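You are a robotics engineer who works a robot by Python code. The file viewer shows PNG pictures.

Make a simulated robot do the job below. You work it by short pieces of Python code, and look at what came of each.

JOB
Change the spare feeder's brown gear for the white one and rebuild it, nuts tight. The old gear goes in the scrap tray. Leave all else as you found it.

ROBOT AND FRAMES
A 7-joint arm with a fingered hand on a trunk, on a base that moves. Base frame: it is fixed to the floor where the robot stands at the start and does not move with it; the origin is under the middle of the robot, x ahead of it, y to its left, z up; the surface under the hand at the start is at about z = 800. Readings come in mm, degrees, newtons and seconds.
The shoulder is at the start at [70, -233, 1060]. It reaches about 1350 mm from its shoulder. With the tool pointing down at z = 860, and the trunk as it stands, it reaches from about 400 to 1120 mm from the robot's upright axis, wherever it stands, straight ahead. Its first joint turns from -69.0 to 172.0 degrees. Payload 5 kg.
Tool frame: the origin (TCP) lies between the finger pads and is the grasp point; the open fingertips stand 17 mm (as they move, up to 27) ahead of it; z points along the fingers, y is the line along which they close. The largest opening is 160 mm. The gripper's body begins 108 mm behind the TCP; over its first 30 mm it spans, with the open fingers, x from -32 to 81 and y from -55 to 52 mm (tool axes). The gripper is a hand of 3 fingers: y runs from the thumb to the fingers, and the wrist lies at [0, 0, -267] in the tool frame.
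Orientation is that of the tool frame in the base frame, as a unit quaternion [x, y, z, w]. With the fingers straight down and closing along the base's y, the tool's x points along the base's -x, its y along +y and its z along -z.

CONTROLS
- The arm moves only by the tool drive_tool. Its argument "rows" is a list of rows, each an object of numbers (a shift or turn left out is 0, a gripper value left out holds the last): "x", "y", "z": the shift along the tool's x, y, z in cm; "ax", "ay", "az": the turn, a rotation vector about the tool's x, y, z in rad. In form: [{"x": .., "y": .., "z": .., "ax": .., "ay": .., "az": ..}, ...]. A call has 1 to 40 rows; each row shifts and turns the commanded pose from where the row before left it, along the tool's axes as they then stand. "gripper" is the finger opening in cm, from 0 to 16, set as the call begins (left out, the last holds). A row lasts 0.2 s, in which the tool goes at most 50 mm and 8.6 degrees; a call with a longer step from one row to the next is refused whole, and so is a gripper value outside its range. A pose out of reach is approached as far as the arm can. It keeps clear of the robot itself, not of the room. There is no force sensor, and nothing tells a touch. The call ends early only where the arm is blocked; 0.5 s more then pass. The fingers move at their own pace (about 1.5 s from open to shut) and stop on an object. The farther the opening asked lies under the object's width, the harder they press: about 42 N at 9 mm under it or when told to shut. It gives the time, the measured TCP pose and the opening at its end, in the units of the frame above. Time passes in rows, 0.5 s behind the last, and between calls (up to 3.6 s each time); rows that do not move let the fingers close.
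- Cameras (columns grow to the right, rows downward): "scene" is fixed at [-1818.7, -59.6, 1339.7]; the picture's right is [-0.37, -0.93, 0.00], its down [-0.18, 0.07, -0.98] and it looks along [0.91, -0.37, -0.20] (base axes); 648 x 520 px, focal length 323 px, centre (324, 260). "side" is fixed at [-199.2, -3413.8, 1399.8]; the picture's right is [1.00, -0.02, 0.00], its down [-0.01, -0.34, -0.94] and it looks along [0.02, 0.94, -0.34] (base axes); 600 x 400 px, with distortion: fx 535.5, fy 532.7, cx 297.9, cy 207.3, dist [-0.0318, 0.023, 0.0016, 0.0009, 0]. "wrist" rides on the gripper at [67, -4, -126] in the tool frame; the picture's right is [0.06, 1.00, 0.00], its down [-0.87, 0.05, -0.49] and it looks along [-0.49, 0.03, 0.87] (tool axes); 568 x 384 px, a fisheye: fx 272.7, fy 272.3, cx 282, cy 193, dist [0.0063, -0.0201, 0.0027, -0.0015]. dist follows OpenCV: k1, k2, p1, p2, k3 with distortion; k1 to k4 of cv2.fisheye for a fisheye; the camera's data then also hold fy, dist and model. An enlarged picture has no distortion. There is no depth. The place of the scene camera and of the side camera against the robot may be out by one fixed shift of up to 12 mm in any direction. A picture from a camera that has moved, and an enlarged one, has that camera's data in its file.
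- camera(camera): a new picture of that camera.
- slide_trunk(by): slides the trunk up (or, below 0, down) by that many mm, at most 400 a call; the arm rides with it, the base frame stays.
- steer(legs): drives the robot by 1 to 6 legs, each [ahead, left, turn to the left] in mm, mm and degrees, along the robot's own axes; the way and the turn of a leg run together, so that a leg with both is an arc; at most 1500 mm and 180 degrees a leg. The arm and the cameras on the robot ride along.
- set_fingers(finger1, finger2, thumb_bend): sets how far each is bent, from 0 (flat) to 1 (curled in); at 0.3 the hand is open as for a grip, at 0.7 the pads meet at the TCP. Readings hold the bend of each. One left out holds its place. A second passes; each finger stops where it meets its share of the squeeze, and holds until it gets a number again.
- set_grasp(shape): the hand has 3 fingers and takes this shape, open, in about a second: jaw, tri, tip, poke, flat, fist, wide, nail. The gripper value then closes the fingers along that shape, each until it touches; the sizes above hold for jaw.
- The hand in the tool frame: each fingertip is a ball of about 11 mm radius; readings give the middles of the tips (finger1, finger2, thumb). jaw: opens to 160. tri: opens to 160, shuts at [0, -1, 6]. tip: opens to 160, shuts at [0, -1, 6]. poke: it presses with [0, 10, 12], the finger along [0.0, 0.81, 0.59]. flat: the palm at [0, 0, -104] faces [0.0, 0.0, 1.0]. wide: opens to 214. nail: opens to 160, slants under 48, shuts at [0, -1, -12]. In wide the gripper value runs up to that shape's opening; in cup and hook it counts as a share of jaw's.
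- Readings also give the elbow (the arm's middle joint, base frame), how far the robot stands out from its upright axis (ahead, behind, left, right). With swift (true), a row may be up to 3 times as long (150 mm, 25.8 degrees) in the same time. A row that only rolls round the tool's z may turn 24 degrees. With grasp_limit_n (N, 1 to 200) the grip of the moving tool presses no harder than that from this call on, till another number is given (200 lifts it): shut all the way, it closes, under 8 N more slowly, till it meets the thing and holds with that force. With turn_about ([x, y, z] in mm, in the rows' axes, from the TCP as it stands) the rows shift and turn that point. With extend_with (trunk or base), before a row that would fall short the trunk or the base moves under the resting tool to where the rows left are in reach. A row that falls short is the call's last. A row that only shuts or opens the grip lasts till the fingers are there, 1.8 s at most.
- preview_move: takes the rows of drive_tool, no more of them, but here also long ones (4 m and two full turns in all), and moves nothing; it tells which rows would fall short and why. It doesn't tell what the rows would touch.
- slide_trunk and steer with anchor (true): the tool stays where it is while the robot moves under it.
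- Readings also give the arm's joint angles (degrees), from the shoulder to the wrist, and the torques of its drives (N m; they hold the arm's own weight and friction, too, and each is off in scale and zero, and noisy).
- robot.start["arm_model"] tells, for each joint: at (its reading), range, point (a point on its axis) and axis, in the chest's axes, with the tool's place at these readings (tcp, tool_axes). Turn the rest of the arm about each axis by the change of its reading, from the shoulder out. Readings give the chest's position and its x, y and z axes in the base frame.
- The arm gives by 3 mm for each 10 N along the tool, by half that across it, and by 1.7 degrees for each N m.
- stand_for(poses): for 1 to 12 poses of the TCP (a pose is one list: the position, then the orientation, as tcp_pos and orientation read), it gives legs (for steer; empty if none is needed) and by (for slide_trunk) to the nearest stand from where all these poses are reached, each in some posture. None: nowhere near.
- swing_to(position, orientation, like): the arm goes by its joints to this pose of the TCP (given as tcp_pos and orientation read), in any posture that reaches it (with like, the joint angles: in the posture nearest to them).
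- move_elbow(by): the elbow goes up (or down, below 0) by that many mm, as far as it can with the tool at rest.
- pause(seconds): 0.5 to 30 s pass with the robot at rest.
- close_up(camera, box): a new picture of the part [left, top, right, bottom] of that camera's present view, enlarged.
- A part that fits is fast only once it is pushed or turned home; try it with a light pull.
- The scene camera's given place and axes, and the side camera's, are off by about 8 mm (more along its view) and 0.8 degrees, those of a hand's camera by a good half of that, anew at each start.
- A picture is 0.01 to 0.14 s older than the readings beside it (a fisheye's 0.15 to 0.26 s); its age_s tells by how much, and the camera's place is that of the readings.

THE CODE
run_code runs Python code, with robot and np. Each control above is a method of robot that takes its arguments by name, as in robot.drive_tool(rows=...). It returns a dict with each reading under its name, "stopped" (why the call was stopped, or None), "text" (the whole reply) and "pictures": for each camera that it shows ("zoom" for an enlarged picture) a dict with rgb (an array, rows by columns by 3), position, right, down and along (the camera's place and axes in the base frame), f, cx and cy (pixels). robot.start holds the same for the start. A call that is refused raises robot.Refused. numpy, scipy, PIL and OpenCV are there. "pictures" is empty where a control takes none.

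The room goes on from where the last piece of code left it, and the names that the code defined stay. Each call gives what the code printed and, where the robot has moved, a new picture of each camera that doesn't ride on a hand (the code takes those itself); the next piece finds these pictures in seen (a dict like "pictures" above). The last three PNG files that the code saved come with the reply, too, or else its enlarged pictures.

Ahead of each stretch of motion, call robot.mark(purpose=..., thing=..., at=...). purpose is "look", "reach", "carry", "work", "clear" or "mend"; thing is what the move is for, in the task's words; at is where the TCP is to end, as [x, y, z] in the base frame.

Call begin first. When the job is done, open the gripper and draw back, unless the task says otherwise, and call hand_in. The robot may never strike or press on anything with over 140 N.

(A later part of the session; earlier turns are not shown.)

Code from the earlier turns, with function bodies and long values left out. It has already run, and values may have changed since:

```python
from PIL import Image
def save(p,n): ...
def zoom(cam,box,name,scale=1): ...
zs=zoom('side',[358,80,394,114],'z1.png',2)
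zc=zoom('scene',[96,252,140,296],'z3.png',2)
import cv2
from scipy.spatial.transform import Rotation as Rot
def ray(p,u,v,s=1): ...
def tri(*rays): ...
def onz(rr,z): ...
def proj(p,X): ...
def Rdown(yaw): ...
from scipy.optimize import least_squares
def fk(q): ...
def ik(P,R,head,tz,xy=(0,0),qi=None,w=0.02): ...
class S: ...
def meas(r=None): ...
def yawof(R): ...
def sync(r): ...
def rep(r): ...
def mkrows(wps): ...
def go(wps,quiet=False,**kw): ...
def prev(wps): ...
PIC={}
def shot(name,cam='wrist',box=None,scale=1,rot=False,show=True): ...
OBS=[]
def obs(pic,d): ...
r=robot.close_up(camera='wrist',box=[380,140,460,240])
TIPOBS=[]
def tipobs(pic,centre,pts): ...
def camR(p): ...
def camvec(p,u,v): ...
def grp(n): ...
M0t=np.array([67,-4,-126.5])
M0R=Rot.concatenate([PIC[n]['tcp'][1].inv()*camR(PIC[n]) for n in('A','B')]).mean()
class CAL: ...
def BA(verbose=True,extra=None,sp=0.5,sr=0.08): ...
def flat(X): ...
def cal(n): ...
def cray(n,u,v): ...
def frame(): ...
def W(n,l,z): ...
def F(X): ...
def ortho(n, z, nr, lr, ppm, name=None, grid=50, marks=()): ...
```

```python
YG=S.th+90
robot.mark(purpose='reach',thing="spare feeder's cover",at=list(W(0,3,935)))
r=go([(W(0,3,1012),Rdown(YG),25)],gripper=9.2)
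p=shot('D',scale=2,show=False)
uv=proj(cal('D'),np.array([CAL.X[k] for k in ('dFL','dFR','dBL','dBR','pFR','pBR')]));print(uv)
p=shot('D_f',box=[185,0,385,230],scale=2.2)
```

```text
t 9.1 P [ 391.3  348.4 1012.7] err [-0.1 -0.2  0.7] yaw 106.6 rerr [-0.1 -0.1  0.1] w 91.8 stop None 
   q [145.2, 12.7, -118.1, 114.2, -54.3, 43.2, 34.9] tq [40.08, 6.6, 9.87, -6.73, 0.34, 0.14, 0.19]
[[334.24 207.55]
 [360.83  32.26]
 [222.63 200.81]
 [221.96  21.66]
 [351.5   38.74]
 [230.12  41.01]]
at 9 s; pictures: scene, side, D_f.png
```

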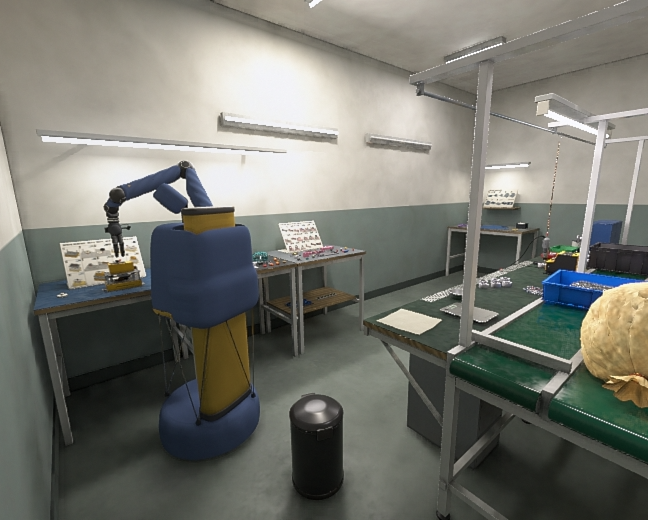

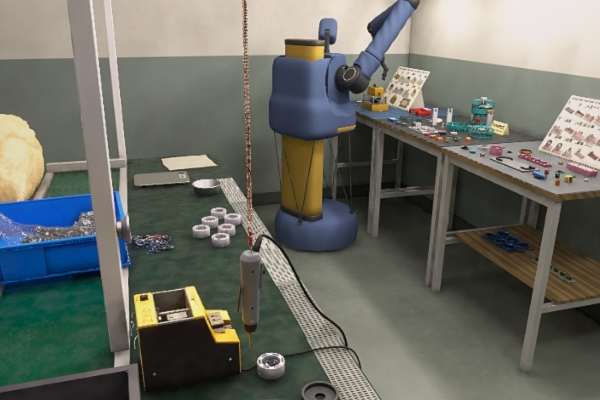

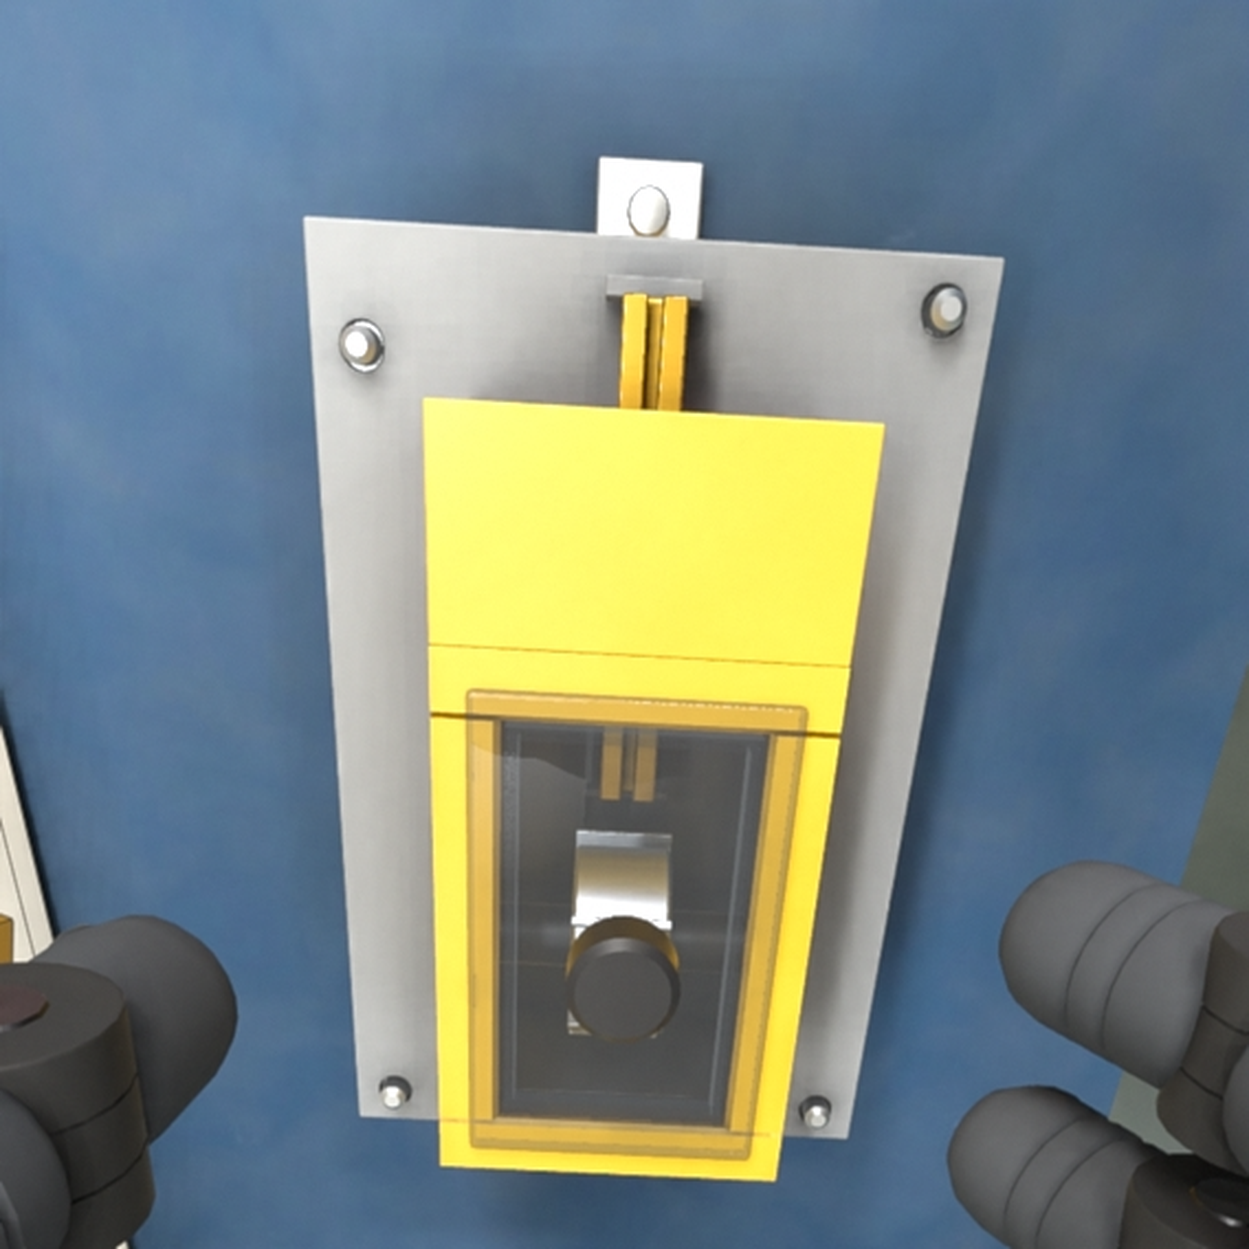

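```python
obs('D_f',dict(dBR=(304,216),dFR=(1004,258),dFL=(848,1138),dBL=(360,1116),pBR=(357,345),pFR=(947,308),pFL=(817,1118),pBL=(393,1097),cBR=(423,397),cFR=(884,423),cFL=(776,1181),cBL=(440,1165),knob=(622,993)))
print(S.last['fingertips'])
ft=np.array(S.last['fingertips']);yy=(ft[0,1]+ft[1,1]-2*ft[2,1])/4
tipobs('D_f',[15,yy-0.3,6.5],[(1087,861),(1040,877),(1010,910),(1000,950),(1008,982),(1030,1005)])
tipobs('D_f',[-15,yy-0.3,6.5],[(1035,1086),(990,1095),(960,1122),(948,1160),(957,1193)])
tipobs('D_f',[0,-yy-0.3,5],[(135,915),(180,927),(220,965),(237,1010),(230,1045),(213,1075)])
BA(extra=flat);frame()
```

```text
[[15.3, 56.7, 6.6], [-15.1, 56.3, 6.2], [-0.3, -58.1, 5.1]]
hand-eye [-0.52 -0.84  4.8  -0.23 -0.29 -0.35  0.18] sd [0.49 0.45 0.98 0.13 0.14 0.13 0.32] tipres 1.4643371496220614
A [ 0.47 -0.78 -0.49 -0.02 -0.07  0.05] rms 0.62 ('tool-cmd', array([0.28, 0.49, 0.12]), 'tool-read', array([0.28, 0.49, 0.12]))
B [-1.22 -0.48 -0.33  0.02  0.07  0.1 ] rms 0.72 ('tool-cmd', array([-0.72,  0.72, -0.43]), 'tool-read', array([-0.42,  0.62, -0.43]))
C [-12.47  -7.89  -2.23   0.88  -0.16  -0.45] rms 0.92 
D [ 0.48  0.45  1.07 -0.02 -0.02 -0.82] rms 0.92 ('tool-cmd', array([-0.18,  1.18,  1.06]), 'tool-read', array([-0.08,  1.34,  0.36]))
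S [ 4.5  -1.13  1.1   0.05 -0.37  0.37] rms 0.45 
bFL [308.42 412.11 801.19] [1.23 0.98 1.66] 0.3
bFR [357.98 242.03 802.1 ] [1.21 0.89 1.63] 0.2
cBL [403.59 413.8  951.15] [0.45 0.63 1.29] 1.0
cBR [439.27 294.21 951.15] [0.46 0.48 1.29] 0.9
cFL [343.25 395.74 951.17] [0.46 0.61 1.29] 1.8
cFR [379.07 276.22 951.11] [0.45 0.48 1.29] 0.9
dBL [422.45 445.62 894.17] [0.56 0.73 1.39] 0.7
dBR [472.57 277.45 894.16] [0.57 0.57 1.39] 0.9
dFL [309.91 412.13 894.2 ] [0.58 0.7  1.39] 1.2
dFR [360.02 243.98 894.18] [0.55 0.58 1.39] 0.6
knob [386.8  359.99 970.61] [0.39 0.51 1.3 ] 0.8
pBL [416.29 434.99 899.16] [0.54 0.7  1.39] 1.1
pBR [459.07 292.01 899.22] [0.53 0.54 1.39] 1.3
pFL [321.18 406.5  899.2 ] [0.55 0.68 1.38] 1.7
pFR [366.4  253.92 899.24] [0.53 0.56 1.38] 1.9
wg [322.7  629.98 819.43] [0.96 2.1  2.08] 0.5
frame [391.24 344.8    0.  ] 16.596064522566756
at 9 s; pictures: none, as the robot has not moved
```

```python
old=PIC['D_f']
p=shot('D_g',box=[185,0,385,230],scale=2.2)
print(old['position'],p['position'],old['age_s'],p['age_s'],np.degrees((camR(p)*camR(old).inv()).as_rotvec()))
for n in ('A','B','D','D_g'): 
    Rt=camR(PIC[n])*M0R.inv(); print(n,np.degrees((Rt*PIC[n]['cmd'][1].inv()).as_rotvec()),np.degrees((PIC[n]['tcp'][1]*PIC[n]['cmd'][1].inv()).as_rotvec()))
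```

```text
[ 413.6  286.4 1138.6] [ 413.6  286.4 1138.6] 0.185 0.185 [0. 0. 0.]
A [ 0.06  0.05 -0.07] [0. 0. 0.]
B [-0.14  0.12 -0.25] [-0.12  0.19 -0.32]
D [-0.08 -0.06  0.14] [-0.07 -0.09  0.1 ]
D_g [-0.08 -0.06  0.14] [-0.07 -0.09  0.1 ]
at 9 s; pictures: D_g.png
```

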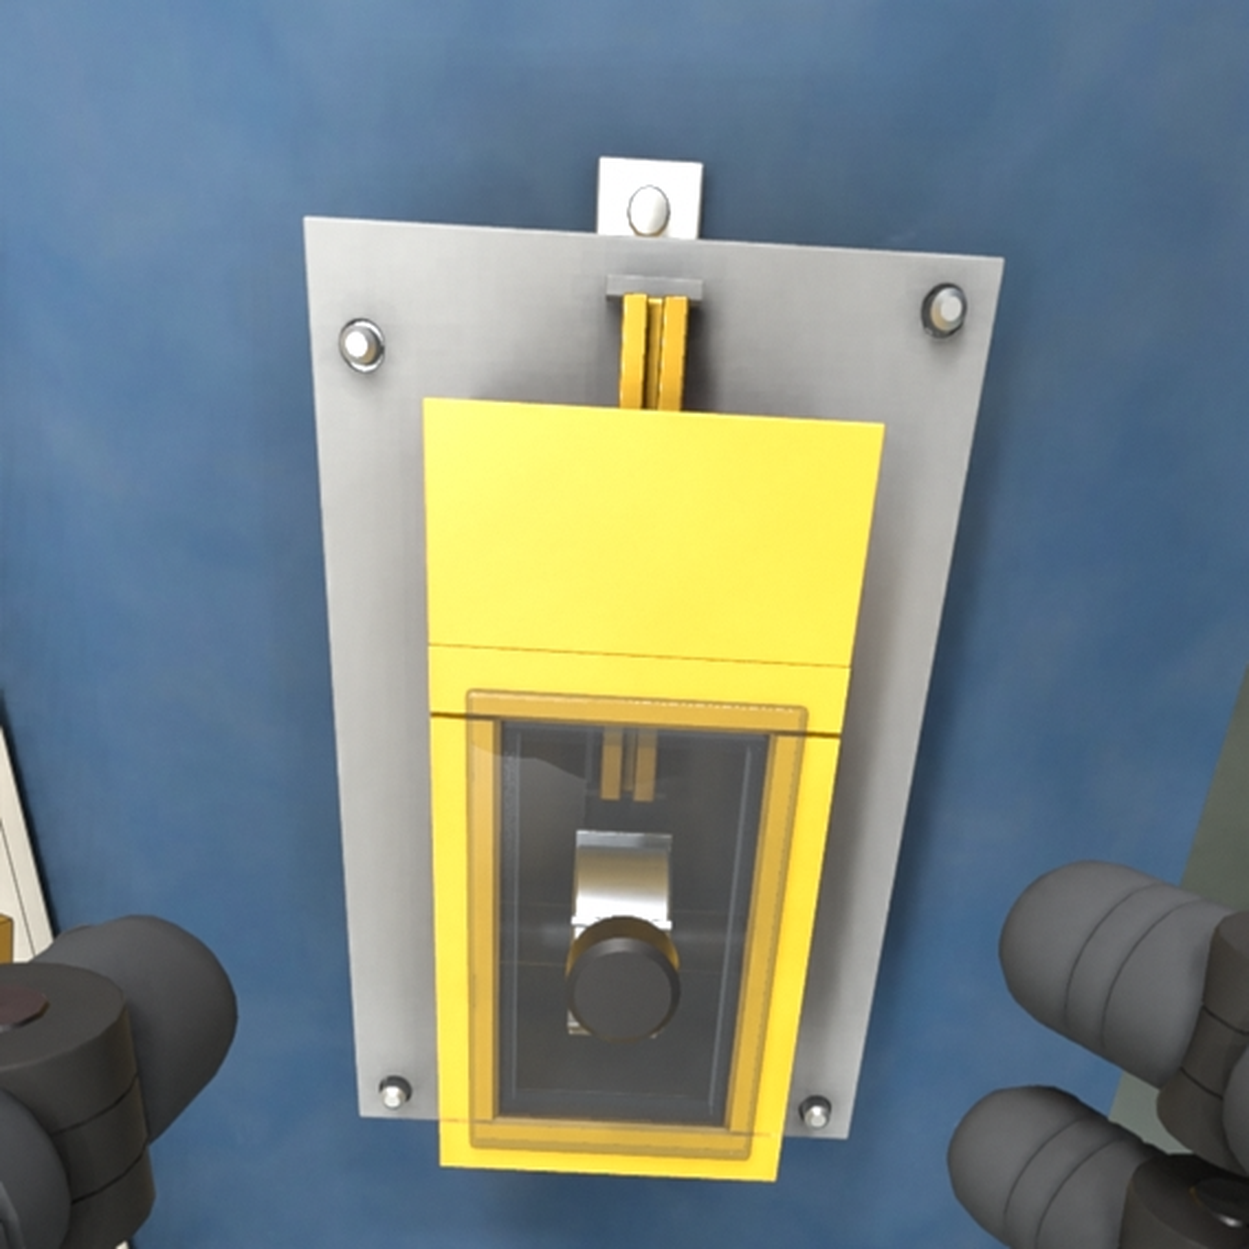

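```python
def wait(t=0.5):
    r=robot.pause(seconds=t);S.last=r;rep(r);return r
wait()
p=shot('E_f',box=[185,0,385,230],scale=2.2,show=False)
def track(src,dst,keys=None,win=21):
    a=cv2.cvtColor(np.asarray(PIC[src]['rgb']).astype('uint8'),cv2.COLOR_RGB2GRAY);b=cv2.cvtColor(np.asarray(PIC[dst]['rgb']).astype('uint8'),cv2.COLOR_RGB2GRAY)
    O=[o for o in OBS if o[0]==src and (keys is None or o[1] in keys)];pts=np.array([[o[2],o[3]] for o in O],'float32')
    q,st,e=cv2.calcOpticalFlowPyrLK(a,b,pts,None,winSize=(win,win),maxLevel=2)
    for o,a_,b_ in zip(O,pts,q): print(o[1],b_-a_);OBS.append((dst,o[1],float(b_[0]),float(b_[1])))
track('D_f','E_f')
print(PIC['E_f']['position'],np.degrees((camR(p)*camR(old).inv()).as_rotvec()))
```

```text
t 9.6 P [ 391.2  348.5 1012.9] err [-0.2 -0.1  0.9] yaw 106.5 rerr [-0.2 -0.   0. ] w 91.9 stop None 
   q [145.2, 12.7, -118.1, 114.2, -54.3, 43.2, 35.0] tq [40.06, 7.16, 12.24, -6.4, 0.39, -0.01, 0.15]
dBR [ 1.63 -2.89]
dFR [2.17 3.21]
dFL [-3.83  2.21]
dBL [-4.12 -0.65]
pBR [ 0.86 -2.18]
pFR [2.06 2.87]
pFL [-3.55  2.19]
pBL [-4.12 -0.58]
cBR [ 1.48 -1.15]
cFR [1.64 2.74]
cFL [-3.71  2.14]
cBL [-3.89  0.25]
knob [-43.05 -16.81]
[ 413.5  286.4 1138.8] [ 0.03  0.05 -0.13]
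at 10 s; pictures: scene, side, 040_zoom.png
```

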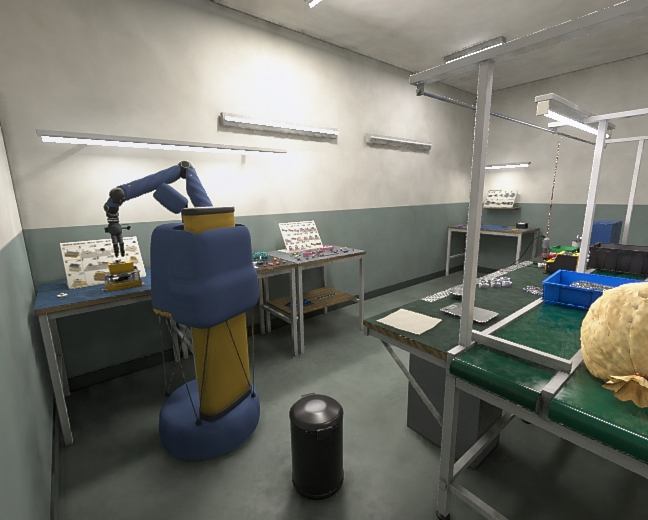

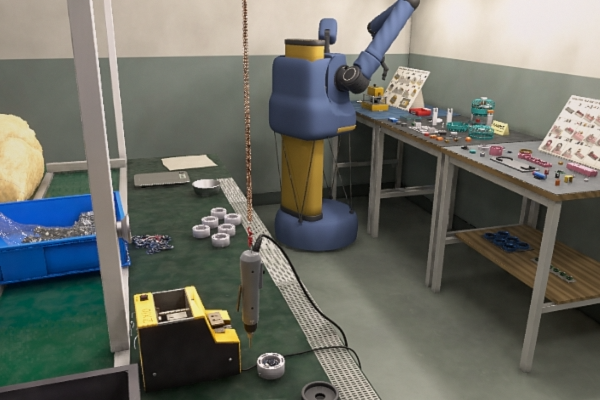

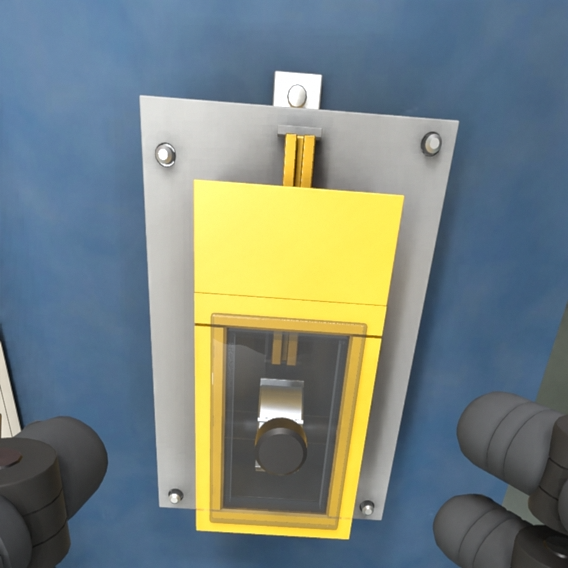

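```python
OBS[:]=[o for o in OBS if not(o[0]=='E_f' and o[1]=='knob')]
STALE={'A':(1.5,0.15,0.4),'B':(1.5,0.15,1.0),'D':(1.5,0.15,1.0)}
def BA(verbose=True,extra=None,sp=0.7,sr=0.1,show=None):
    gs=sorted({grp(o[0]) for o in OBS}); rp={}
    for o in OBS: rp.setdefault(grp(o[0]),PIC[o[0]])
    cnt={}
    for o in OBS: cnt.setdefault(o[1],set()).add(grp(o[0]))
    ks=sorted(k for k in cnt if len(cnt[k])>1)
    O=[o for o in OBS if o[1] in ks]
    X0=np.array([CAL.X[k] if k in CAL.X else tri(*[ray(cal(o[0]),o[2],o[3]) for o in O if o[1]==k])[0] for k in ks])
    V=np.array([camvec(PIC[o[0]],o[2],o[3]) for o in O]); gi=np.array([gs.index(grp(o[0])) for o in O]); ki=np.array([ks.index(o[1]) for o in O])
    sg=np.array([0.5/min(PIC[o[0]]['f'],2500 if grp(o[0]) in('S','C') else 900) for o in O])
    TV=np.array([camvec(PIC[o[0]],o[2],o[3]) for o in TIPOBS]);TC=np.array([o[1] for o in TIPOBS])
    ng=len(gs); C0=[(np.array(rp[g]['position']),camR(rp[g])) for g in gs]
    T0=[(c-(Rc*M0R.inv()).apply(M0t),Rc*M0R.inv()) for c,Rc in C0]
    def unpack(x):
        ht=M0t+x[:3];hR=M0R*Rot.from_rotvec(np.radians(x[3:6]));cams=[];tools=[]
        for i,g in enumerate(gs):
            e=x[7+6*i:13+6*i];c,Rc=C0[i];dR=Rot.from_rotvec(np.radians(e[3:]))
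            if g in('S','C'): cams.append((c+e[:3],dR*Rc));tools.append(None)
            else:
                Pt,Rt=T0[i];Rt=dR*Rt;Pt=Pt+e[:3]
                cams.append((Pt+Rt.apply(ht),Rt*hR));tools.append((Pt,Rt))
        return ht,hR,cams,tools,x[7+6*ng:].reshape(-1,3)
    def f(x,parts=False):
        ht,hR,cams,tools,X=unpack(x)
        Cc=np.array([c[0] for c in cams])[gi];Rm=np.array([c[1].as_matrix() for c in cams])[gi]
        d=np.einsum('nji,nj->ni',Rm,X[ki]-Cc);d/=np.linalg.norm(d,axis=1)[:,None]
        r1=(d-V)/sg[:,None]
        D=hR.apply(TV); r2=(np.linalg.norm(np.cross(TC-ht,D),axis=1)-(11+x[6]))/0.8
        r3=[x[:3]/3,x[3:6]/0.4,[x[6]/0.7]]
        for i,g in enumerate(gs):
            e=x[7+6*i:13+6*i]
            if g in('S','C'): r3+=[e[:3]/10,e[3:]/0.6]
            else:
                a,b,c=STALE.get(g,(sp,sr,sr))
                r3+=[e[:3]/(a*1.3),e[3:]/np.array([b,b,c]),(tools[i][0]-rp[g]['tcp'][0])/a]
        r4=extra(dict(zip(ks,X))) if extra else []
        if parts: return r1,r2
        return np.concatenate([r1.ravel(),r2]+r3+[np.array(r4,float)])
    s=least_squares(f,np.r_[np.zeros(7+6*ng),X0.ravel()],loss='soft_l1',f_scale=2,max_nfev=40)
    ht,hR,cams,tools,X=unpack(s.x);CAL.t,CAL.R=ht,hR;CAL.X.update(dict(zip(ks,X)));CAL.G=dict(zip(gs,cams));CAL.T=dict(zip(gs,tools))
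    if verbose:
        r1,r2=f(s.x,True);sd=np.sqrt(np.diag(np.linalg.pinv(s.jac.T@s.jac)))
        print('hand-eye',s.x[:7],'sd',sd[:7],'tipres',np.abs(r2).max().round(1))
        for i,g in enumerate(gs):
            print(g,s.x[7+6*i:13+6*i],'rms',np.sqrt((r1[gi==i]**2).sum(1).mean()).round(2),*(() if tools[i] is None else ('-cmd',tools[i][0]-rp[g]['cmd'][0],'-read',tools[i][0]-rp[g]['tcp'][0])))
        for j,k in enumerate(ks):
            if show is None or k in show: print(k,X[j],'F',F(X[j]),'sd',sd[7+6*ng+3*j:][:3],np.linalg.norm(r1[ki==j],axis=1).max().round(1))
BA(extra=flat,show=['knob','cFL','cBR','dFL','dBR','bFL','wg']);frame()
def go(wps,quiet=False,hold=0,**kw):
    rows,P,R=mkrows(wps); rows+=[dict(x=0.,y=0.,z=0.)]*hold
    assert len(rows)<=40,len(rows)
    r=robot.drive_tool(rows=rows,**kw);S.P,S.R=P,R;S.last=r
    if not quiet: rep(r)
    return r
def grip(w,n=None,rows=1):
    kw={} if n is None else dict(grasp_limit_n=n)
    r=robot.drive_tool(rows=[dict(x=0.,y=0.,z=0.)]*rows,gripper=w,**kw);S.last=r;rep(r);print('   tips',r['fingertips'],r['bend']);return r
```

```text
hand-eye [-0.62 -1.01  4.64 -0.17 -0.2  -0.39  0.14] sd [0.49 0.45 1.05 0.13 0.14 0.13 0.33] tipres 1.4
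A [ 0.82 -1.66 -0.65  0.01 -0.12 -0.11] rms 0.91 -cmd [ 0.63 -0.39 -0.04] -read [ 0.63 -0.39 -0.04]
B [-0.95 -1.22 -0.37  0.11  0.06 -0.03] rms 0.86 -cmd [-0.45 -0.02 -0.47] -read [-0.15 -0.12 -0.47]
C [-8.88 -5.12 -3.11  0.9  -0.18 -0.52] rms 1.05
D [ 0.59  0.02  1.38 -0.02 -0.04 -1.06] rms 0.69 -cmd [-0.07  0.76  1.37] -read [0.02 0.91 0.67]
E [ 0.24 -0.38  0.37 -0.04 -0.   -0.01] rms 0.64 -cmd [-0.48  0.47  0.62] -read [-0.29  0.53 -0.28]
S [ 3.6   3.    1.15  0.06 -0.37  0.35] rms 0.53
bFL [308.64 411.34 802.34] F [-60.15  87.36 802.34] sd [1.13 0.99 1.64] 0.4
cBR [439.09 293.5  952.03] F [ 31.21 -62.83 952.03] sd [0.54 0.6  1.34] 1.3
cFL [343.58 394.91 952.07] F [-31.36  61.64 952.07] sd [0.56 0.73 1.33] 2.1
dBR [472.31 276.77 895.08] F [ 58.26 -88.35 895.08] sd [0.63 0.67 1.42] 0.8
dFL [310.3  411.33 895.14] F [-58.57  86.88 895.14] sd [0.65 0.8  1.41] 0.8
knob [386.98 359.17 971.49] F [  0.03  14.99 971.49] sd [0.5  0.65 1.35] 1.4
wg [323.11 628.98 820.45] F [ 15.88 291.8  820.45] sd [1.   2.1  1.99] 0.4
frame [391.32 344.07   0.  ] 16.493383365568352
at 10 s; pictures: none, as the robot has not moved
```

```python
YG=S.th+90;RG=Rdown(YG)
Pcov=W(0,2,935)
robot.mark(purpose='reach',thing="spare feeder's cover",at=list(Pcov))
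r=go([(W(0,2,950),RG,22),(Pcov,RG,8)])
r=grip(0,20,rows=2)
p=shot('G_f',box=[165,0,405,260],scale=2)
p=shot('C_1','scene',[98,256,152,299],scale=2)
```

```text
t 11.0 P [391.5 347.6 934.5] err [ 0.7  1.6 -0.5] yaw 106.5 rerr [-0.2 -0.   0. ] w 91.9 stop None 
   q [139.9, 12.1, -119.5, 117.9, -51.9, 35.2, 38.2] tq [45.43, 7.15, 11.12, -5.08, 0.3, 0.27, 0.14]
t 13.2 P [391.5 347.6 934.6] err [ 0.7  1.6 -0.4] yaw 106.5 rerr [-0.2 -0.   0. ] w 58.4 stop None 
   q [139.9, 12.1, -119.5, 117.9, -51.9, 35.2, 38.2] tq [45.64, 7.23, 10.9, -6.01, 0.38, 0.29, 0.17]
   tips [[14.9, 38.2, 5.5], [-15.0, 38.9, 6.1], [-0.8, -40.9, 4.0]] [0.56, 0.56, 0.55]
at 13 s; pictures: scene, side, G_f.png, C_1.png
```

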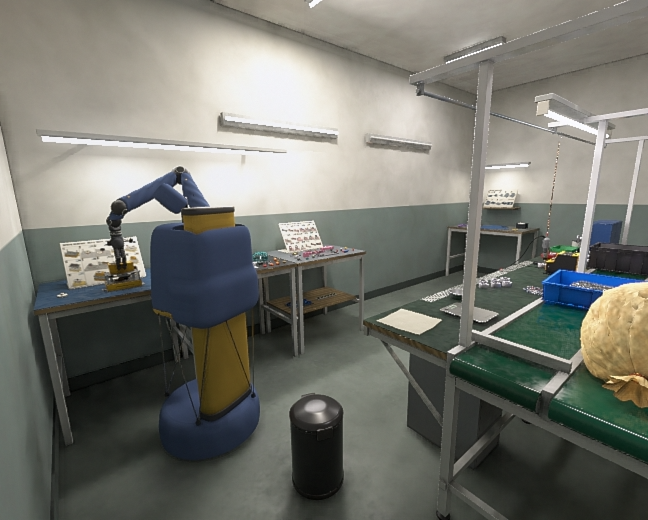

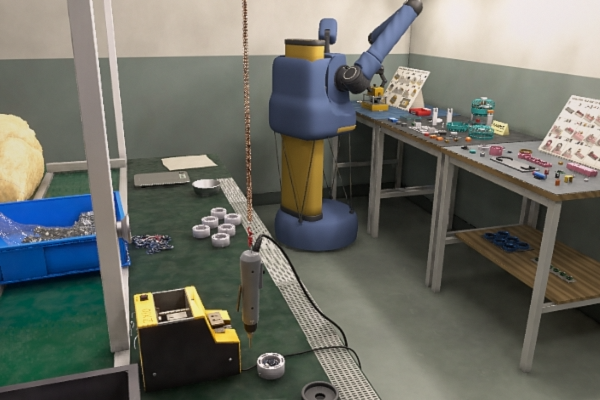

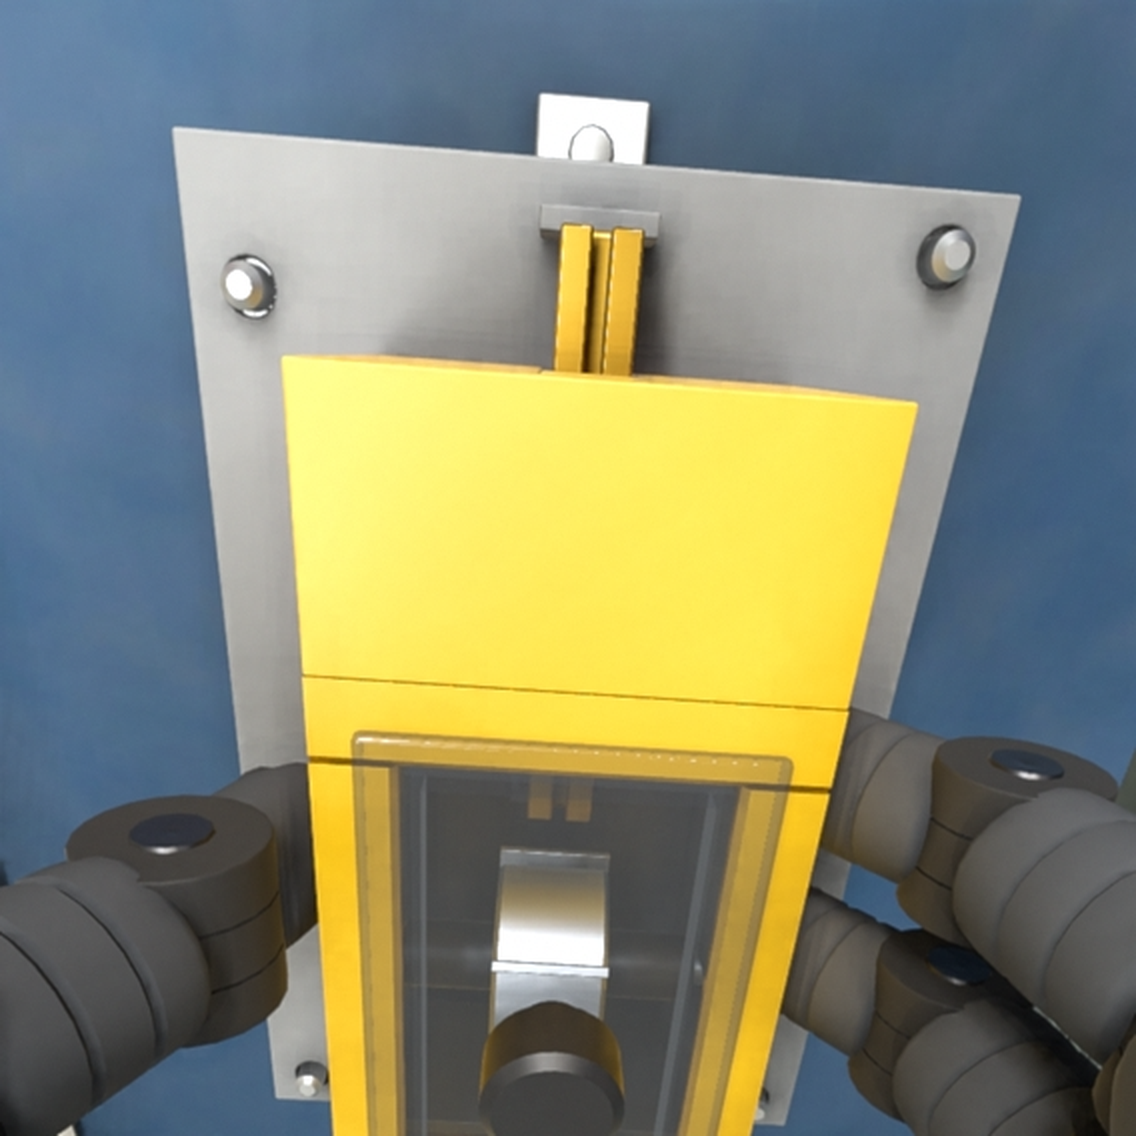

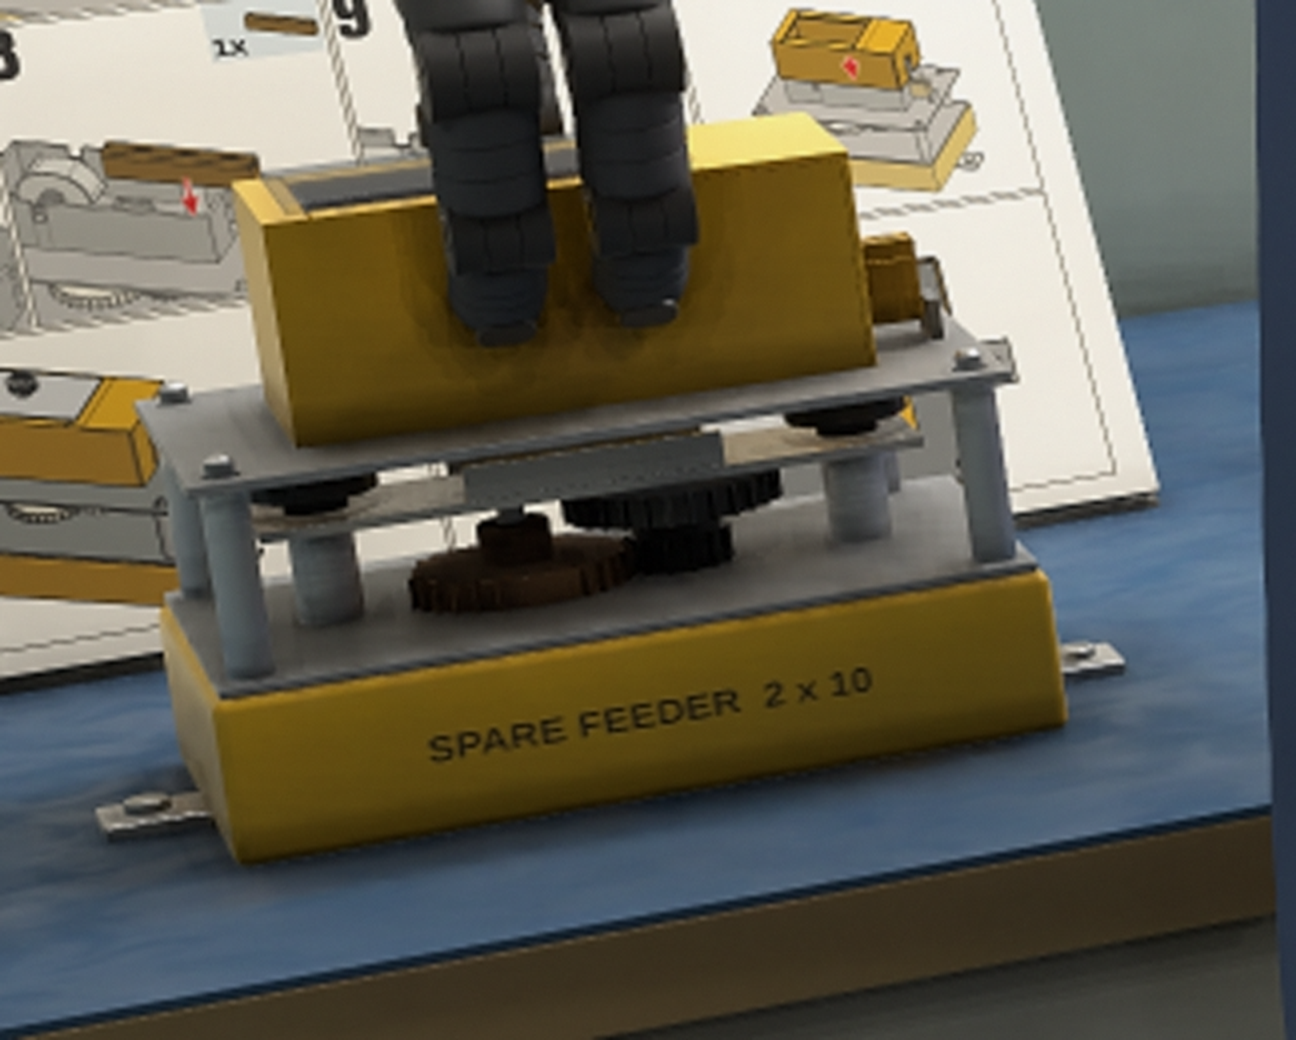

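```python
obs('G_f',dict(dBR=(173,127),dFR=(1021,196),dBL=(276,1098),dFL=(785,1124),pBR=(238,285),pFR=(956,252),pBL=(307,1085),cBR=(282,357),cFR=(917,405)))
BA(extra=flat,show=['cFL','cBR','dFL','dBR'])
robot.mark(purpose='carry',thing="cover with its lid",at=list(W(-100,270,842)))
r=go([(Pcov+[0,0,9],RG,3),(Pcov+[0,0,72],RG,9)])
p=shot('C_2','scene',[92,246,158,299],scale=2)
p=shot('S_2','side',[350,70,404,114],scale=2)
```

```text
hand-eye [-0.37 -0.93  4.92 -0.31 -0.23 -0.42  0.17] sd [0.46 0.43 1.05 0.11 0.13 0.13 0.33] tipres 1.5
A [ 1.06 -1.33 -0.39  0.07 -0.1  -0.15] rms 0.98 -cmd [ 0.87 -0.06  0.22] -read [ 0.87 -0.06  0.22]
B [-0.57 -0.86 -0.09  0.11  0.03 -0.08] rms 0.85 -cmd [-0.07  0.34 -0.19] -read [ 0.23  0.24 -0.19]
C [-6.64 -4.43 -3.12  0.93 -0.18 -0.52] rms 1.04
D [ 1.08  0.51  1.62 -0.05 -0.13 -1.12] rms 0.7 -cmd [0.42 1.24 1.61] -read [0.51 1.39 0.91]
E [ 0.77  0.08  0.59 -0.06 -0.08 -0.06] rms 0.66 -cmd [0.04 0.93 0.83] -read [ 0.23  0.98 -0.07]
G [-1.1  -0.56 -0.47  0.03  0.1   0.06] rms 0.78 -cmd [ 0.08  0.89 -0.72] -read [-0.67 -0.72 -0.32]
S [ 2.86  5.21  0.97  0.06 -0.39  0.33] rms 0.54
cBR [439.51 294.08 952.32] F [ 32.01 -61.61 952.32] sd [0.47 0.54 1.23] 1.7
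cFL [344.18 395.48 952.37] F [-30.6   62.68 952.37] sd [0.49 0.66 1.23] 2.0
dBR [472.82 277.51 895.46] F [ 59.25 -86.96 895.46] sd [0.54 0.59 1.29] 0.8
dFL [311.04 411.96 895.51] F [-57.71  87.9  895.51] sd [0.58 0.72 1.28] 0.9
t 15.6 P [ 392.   346.1 1007.7] err [1.2 0.1 0.7] yaw 106.5 rerr [-0. -0.  0.] w 58.4 stop None 
   q [144.9, 13.1, -117.9, 114.9, -54.3, 42.5, 35.4] tq [41.63, 6.0, 9.75, -6.64, 0.64, -0.06, 0.28]
at 16 s; pictures: scene, side, C_2.png, S_2.png
```

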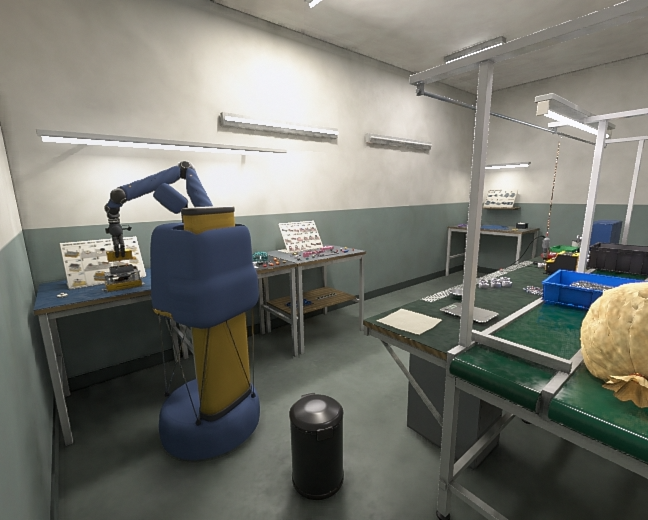

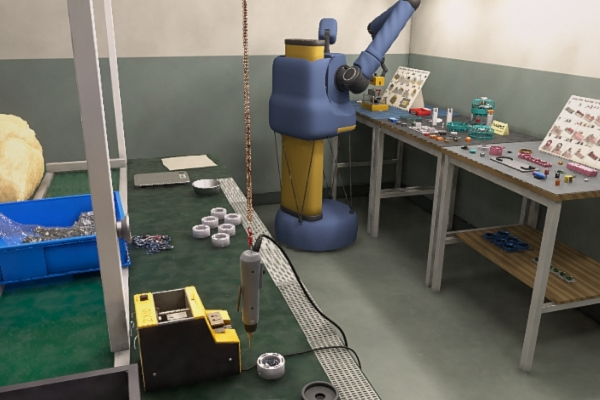

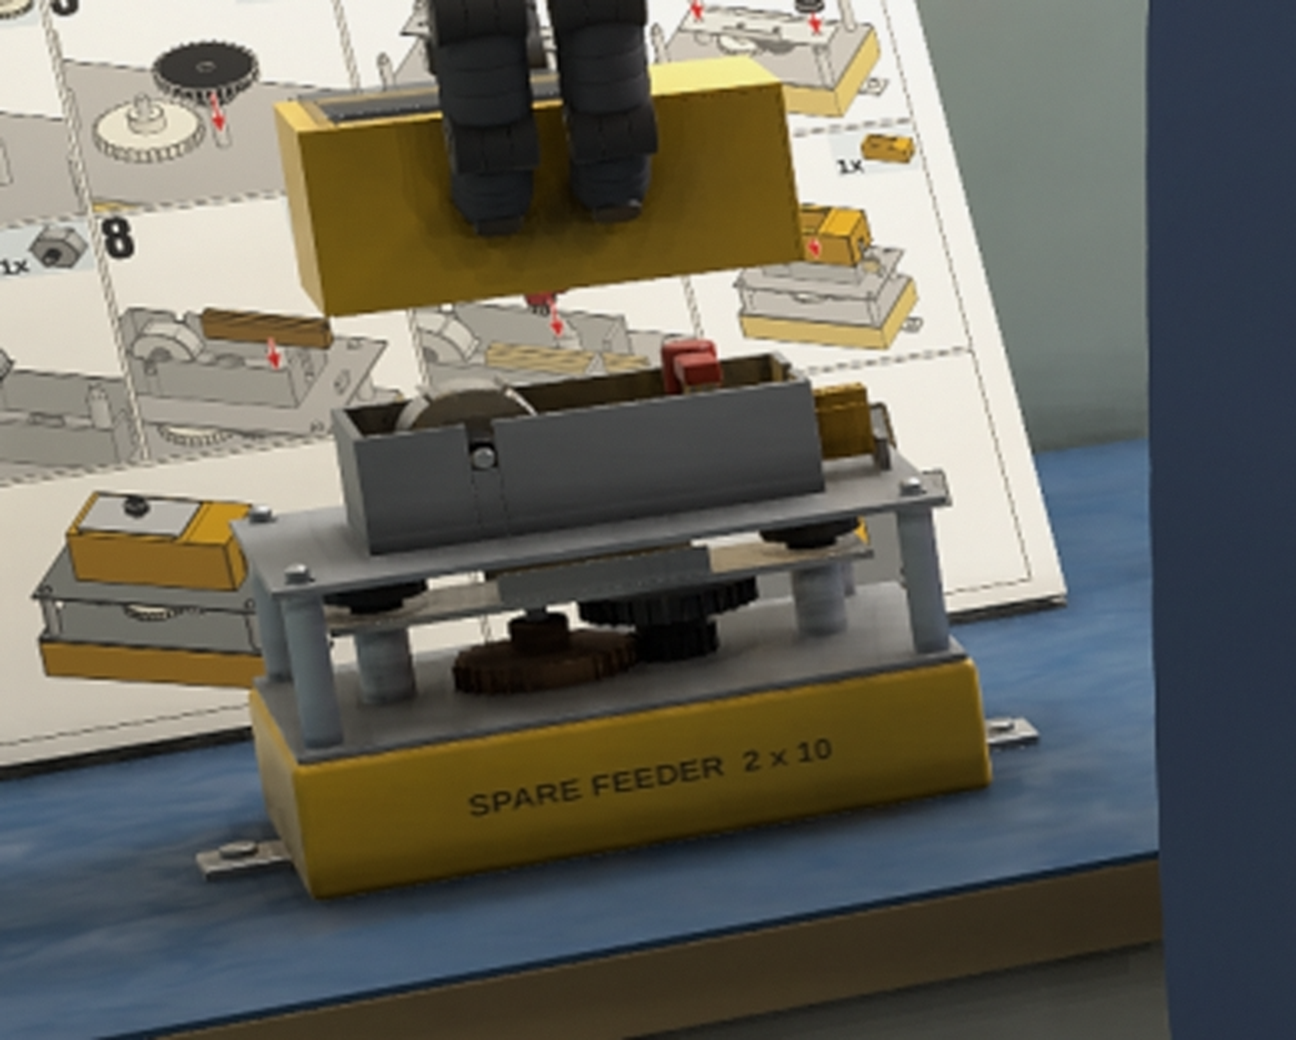

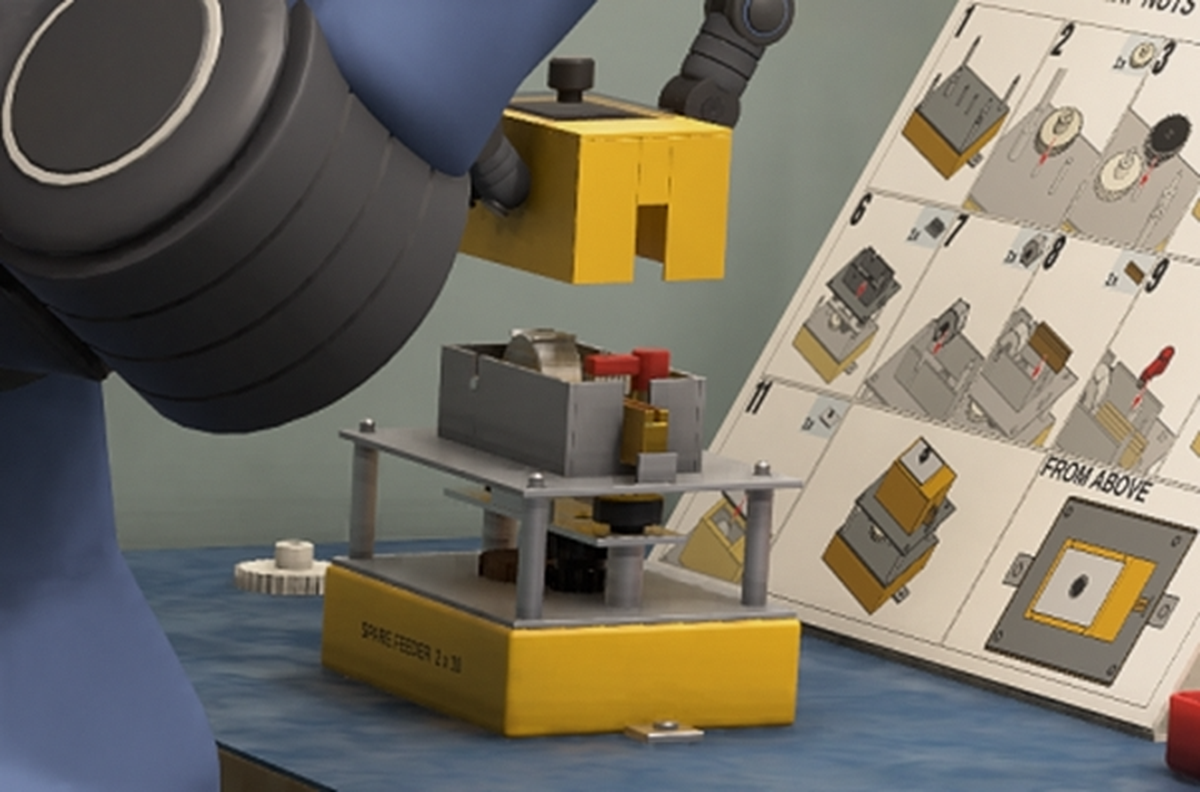

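```python
PcovB=W(-100,272,842.2)
path=[(W(-10,40,1007),RG,20),(W(-65,185,1000),RG,38),(W(-100,272,930),RG,38),(PcovB+[0,0,14],RG,25),(PcovB,RG,4)]
prev(path)
r=go(path,hold=1)
p=shot('C_3','scene',[50,262,104,305],scale=2)
p=shot('H_f',box=[165,0,405,260],scale=2)
```

```text
18 every row is in reach
fingertips at the last pose, as now bent (base frame): [[186.0, 552.0, 836.0], [178.0, 580.0, 836.0], [259.0, 589.0, 838.0]]
t 20.1 P [219.8 577.  841.6] err [ 1.6  0.5 -0.6] yaw 106.5 rerr [-0.2 -0.   0. ] w 58.2 stop None 
   q [129.4, -16.0, -116.4, 91.7, -50.1, 36.4, 45.1] tq [48.74, 18.0, 9.96, -5.07, 0.38, 0.0, -0.01]
at 20 s; pictures: scene, side, C_3.png, H_f.png
```

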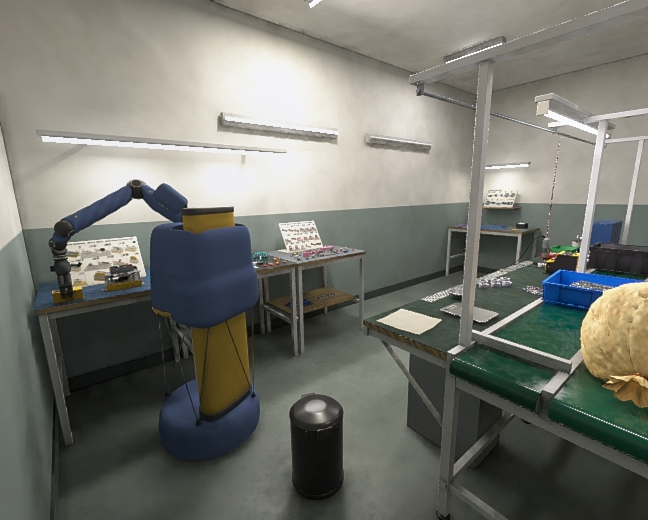

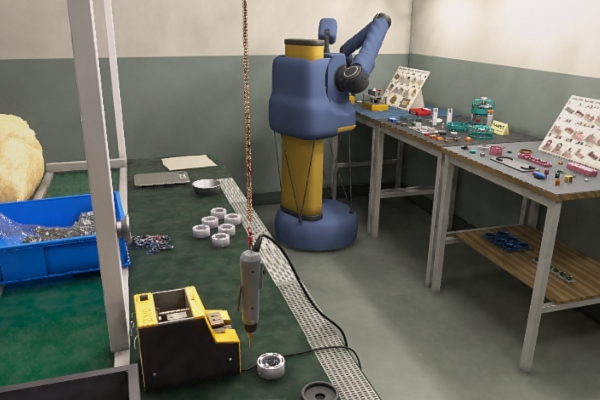

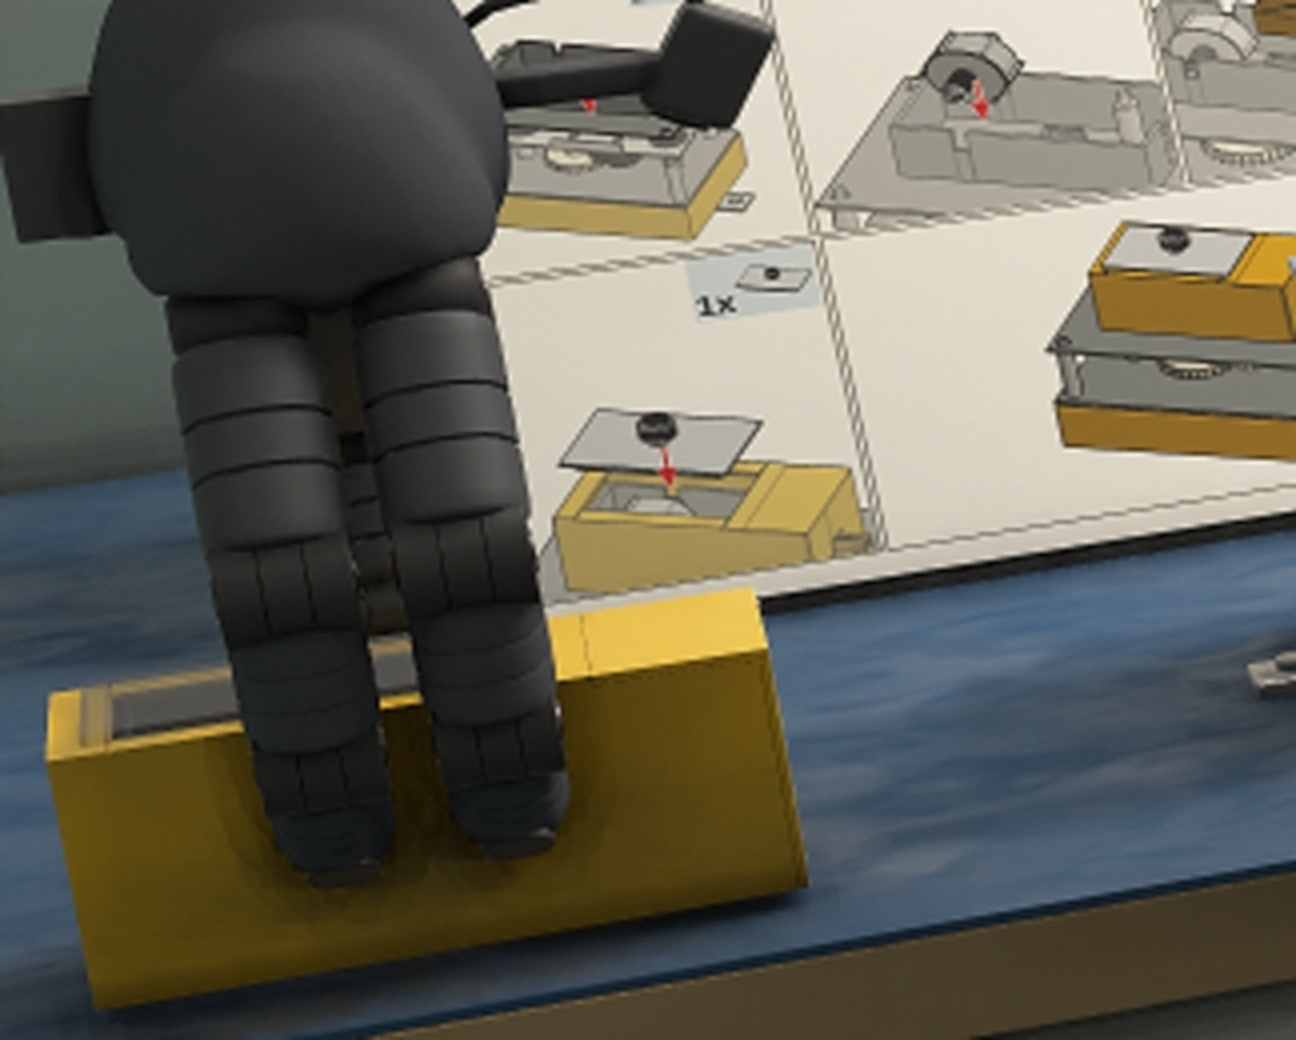

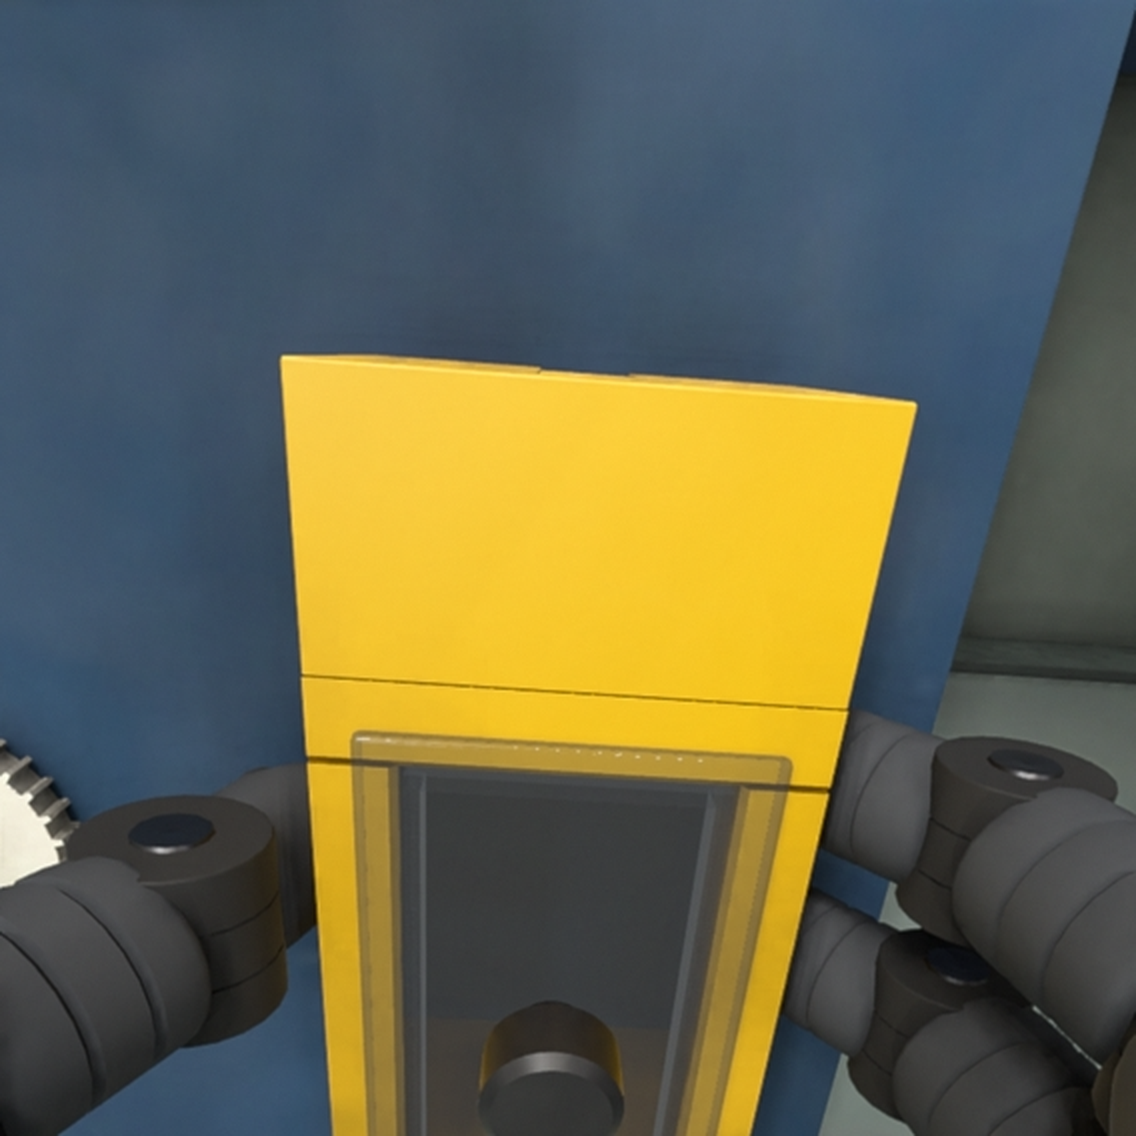

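```python
PcovB=PcovB-[0,0,1.3]
r=go([(PcovB,RG,2)])
robot.mark(purpose='clear',thing="cover with its lid",at=list(PcovB+[0,0,90]))
r=grip(8.6)
p=shot('I_f',box=[165,0,405,260],scale=2,show=False)
r=go([(PcovB+[0,0,20],RG,10),(PcovB+[0,0,75],RG,28),(W(-80,240,950),RG,25)],hold=2)
p=shot('J',scale=2)
Image.fromarray(PIC['I_f']['rgb']).resize((1136,1136)).save('I.png')
```

```text
t 20.6 P [219.9 577.4 840.7] err [ 1.7  0.9 -0.2] yaw 106.5 rerr [-0.2 -0.   0. ] w 58.2 stop None 
   q [129.3, -16.1, -116.4, 91.6, -50.1, 36.2, 45.2] tq [49.56, 16.74, 11.93, -5.81, 0.37, 0.07, -0.08]
t 22.0 P [220.3 577.1 840.9] err [ 2.1  0.6 -0. ] yaw 106.5 rerr [-0.2 -0.   0. ] w 85.0 stop None 
   q [129.3, -16.1, -116.4, 91.7, -50.1, 36.2, 45.2] tq [47.08, 16.5, 9.59, -5.51, 0.15, 0.11, 0.01]
   tips [[15.1, 52.7, 6.1], [-14.4, 53.1, 6.5], [-0.3, -54.7, 5.7]] [0.49, 0.49, 0.49]
t 24.0 P [248.8 551.4 950.5] err [ 2.3 -0.1  0.5] yaw 106.5 rerr [-0.2 -0.   0. ] w 85.2 stop None 
   q [136.6, -10.7, -113.9, 92.8, -52.9, 43.8, 41.7] tq [45.56, 16.93, 9.46, -6.13, 0.26, 0.2, -0.01]
at 24 s; pictures: scene, side, J.png, I.png
```

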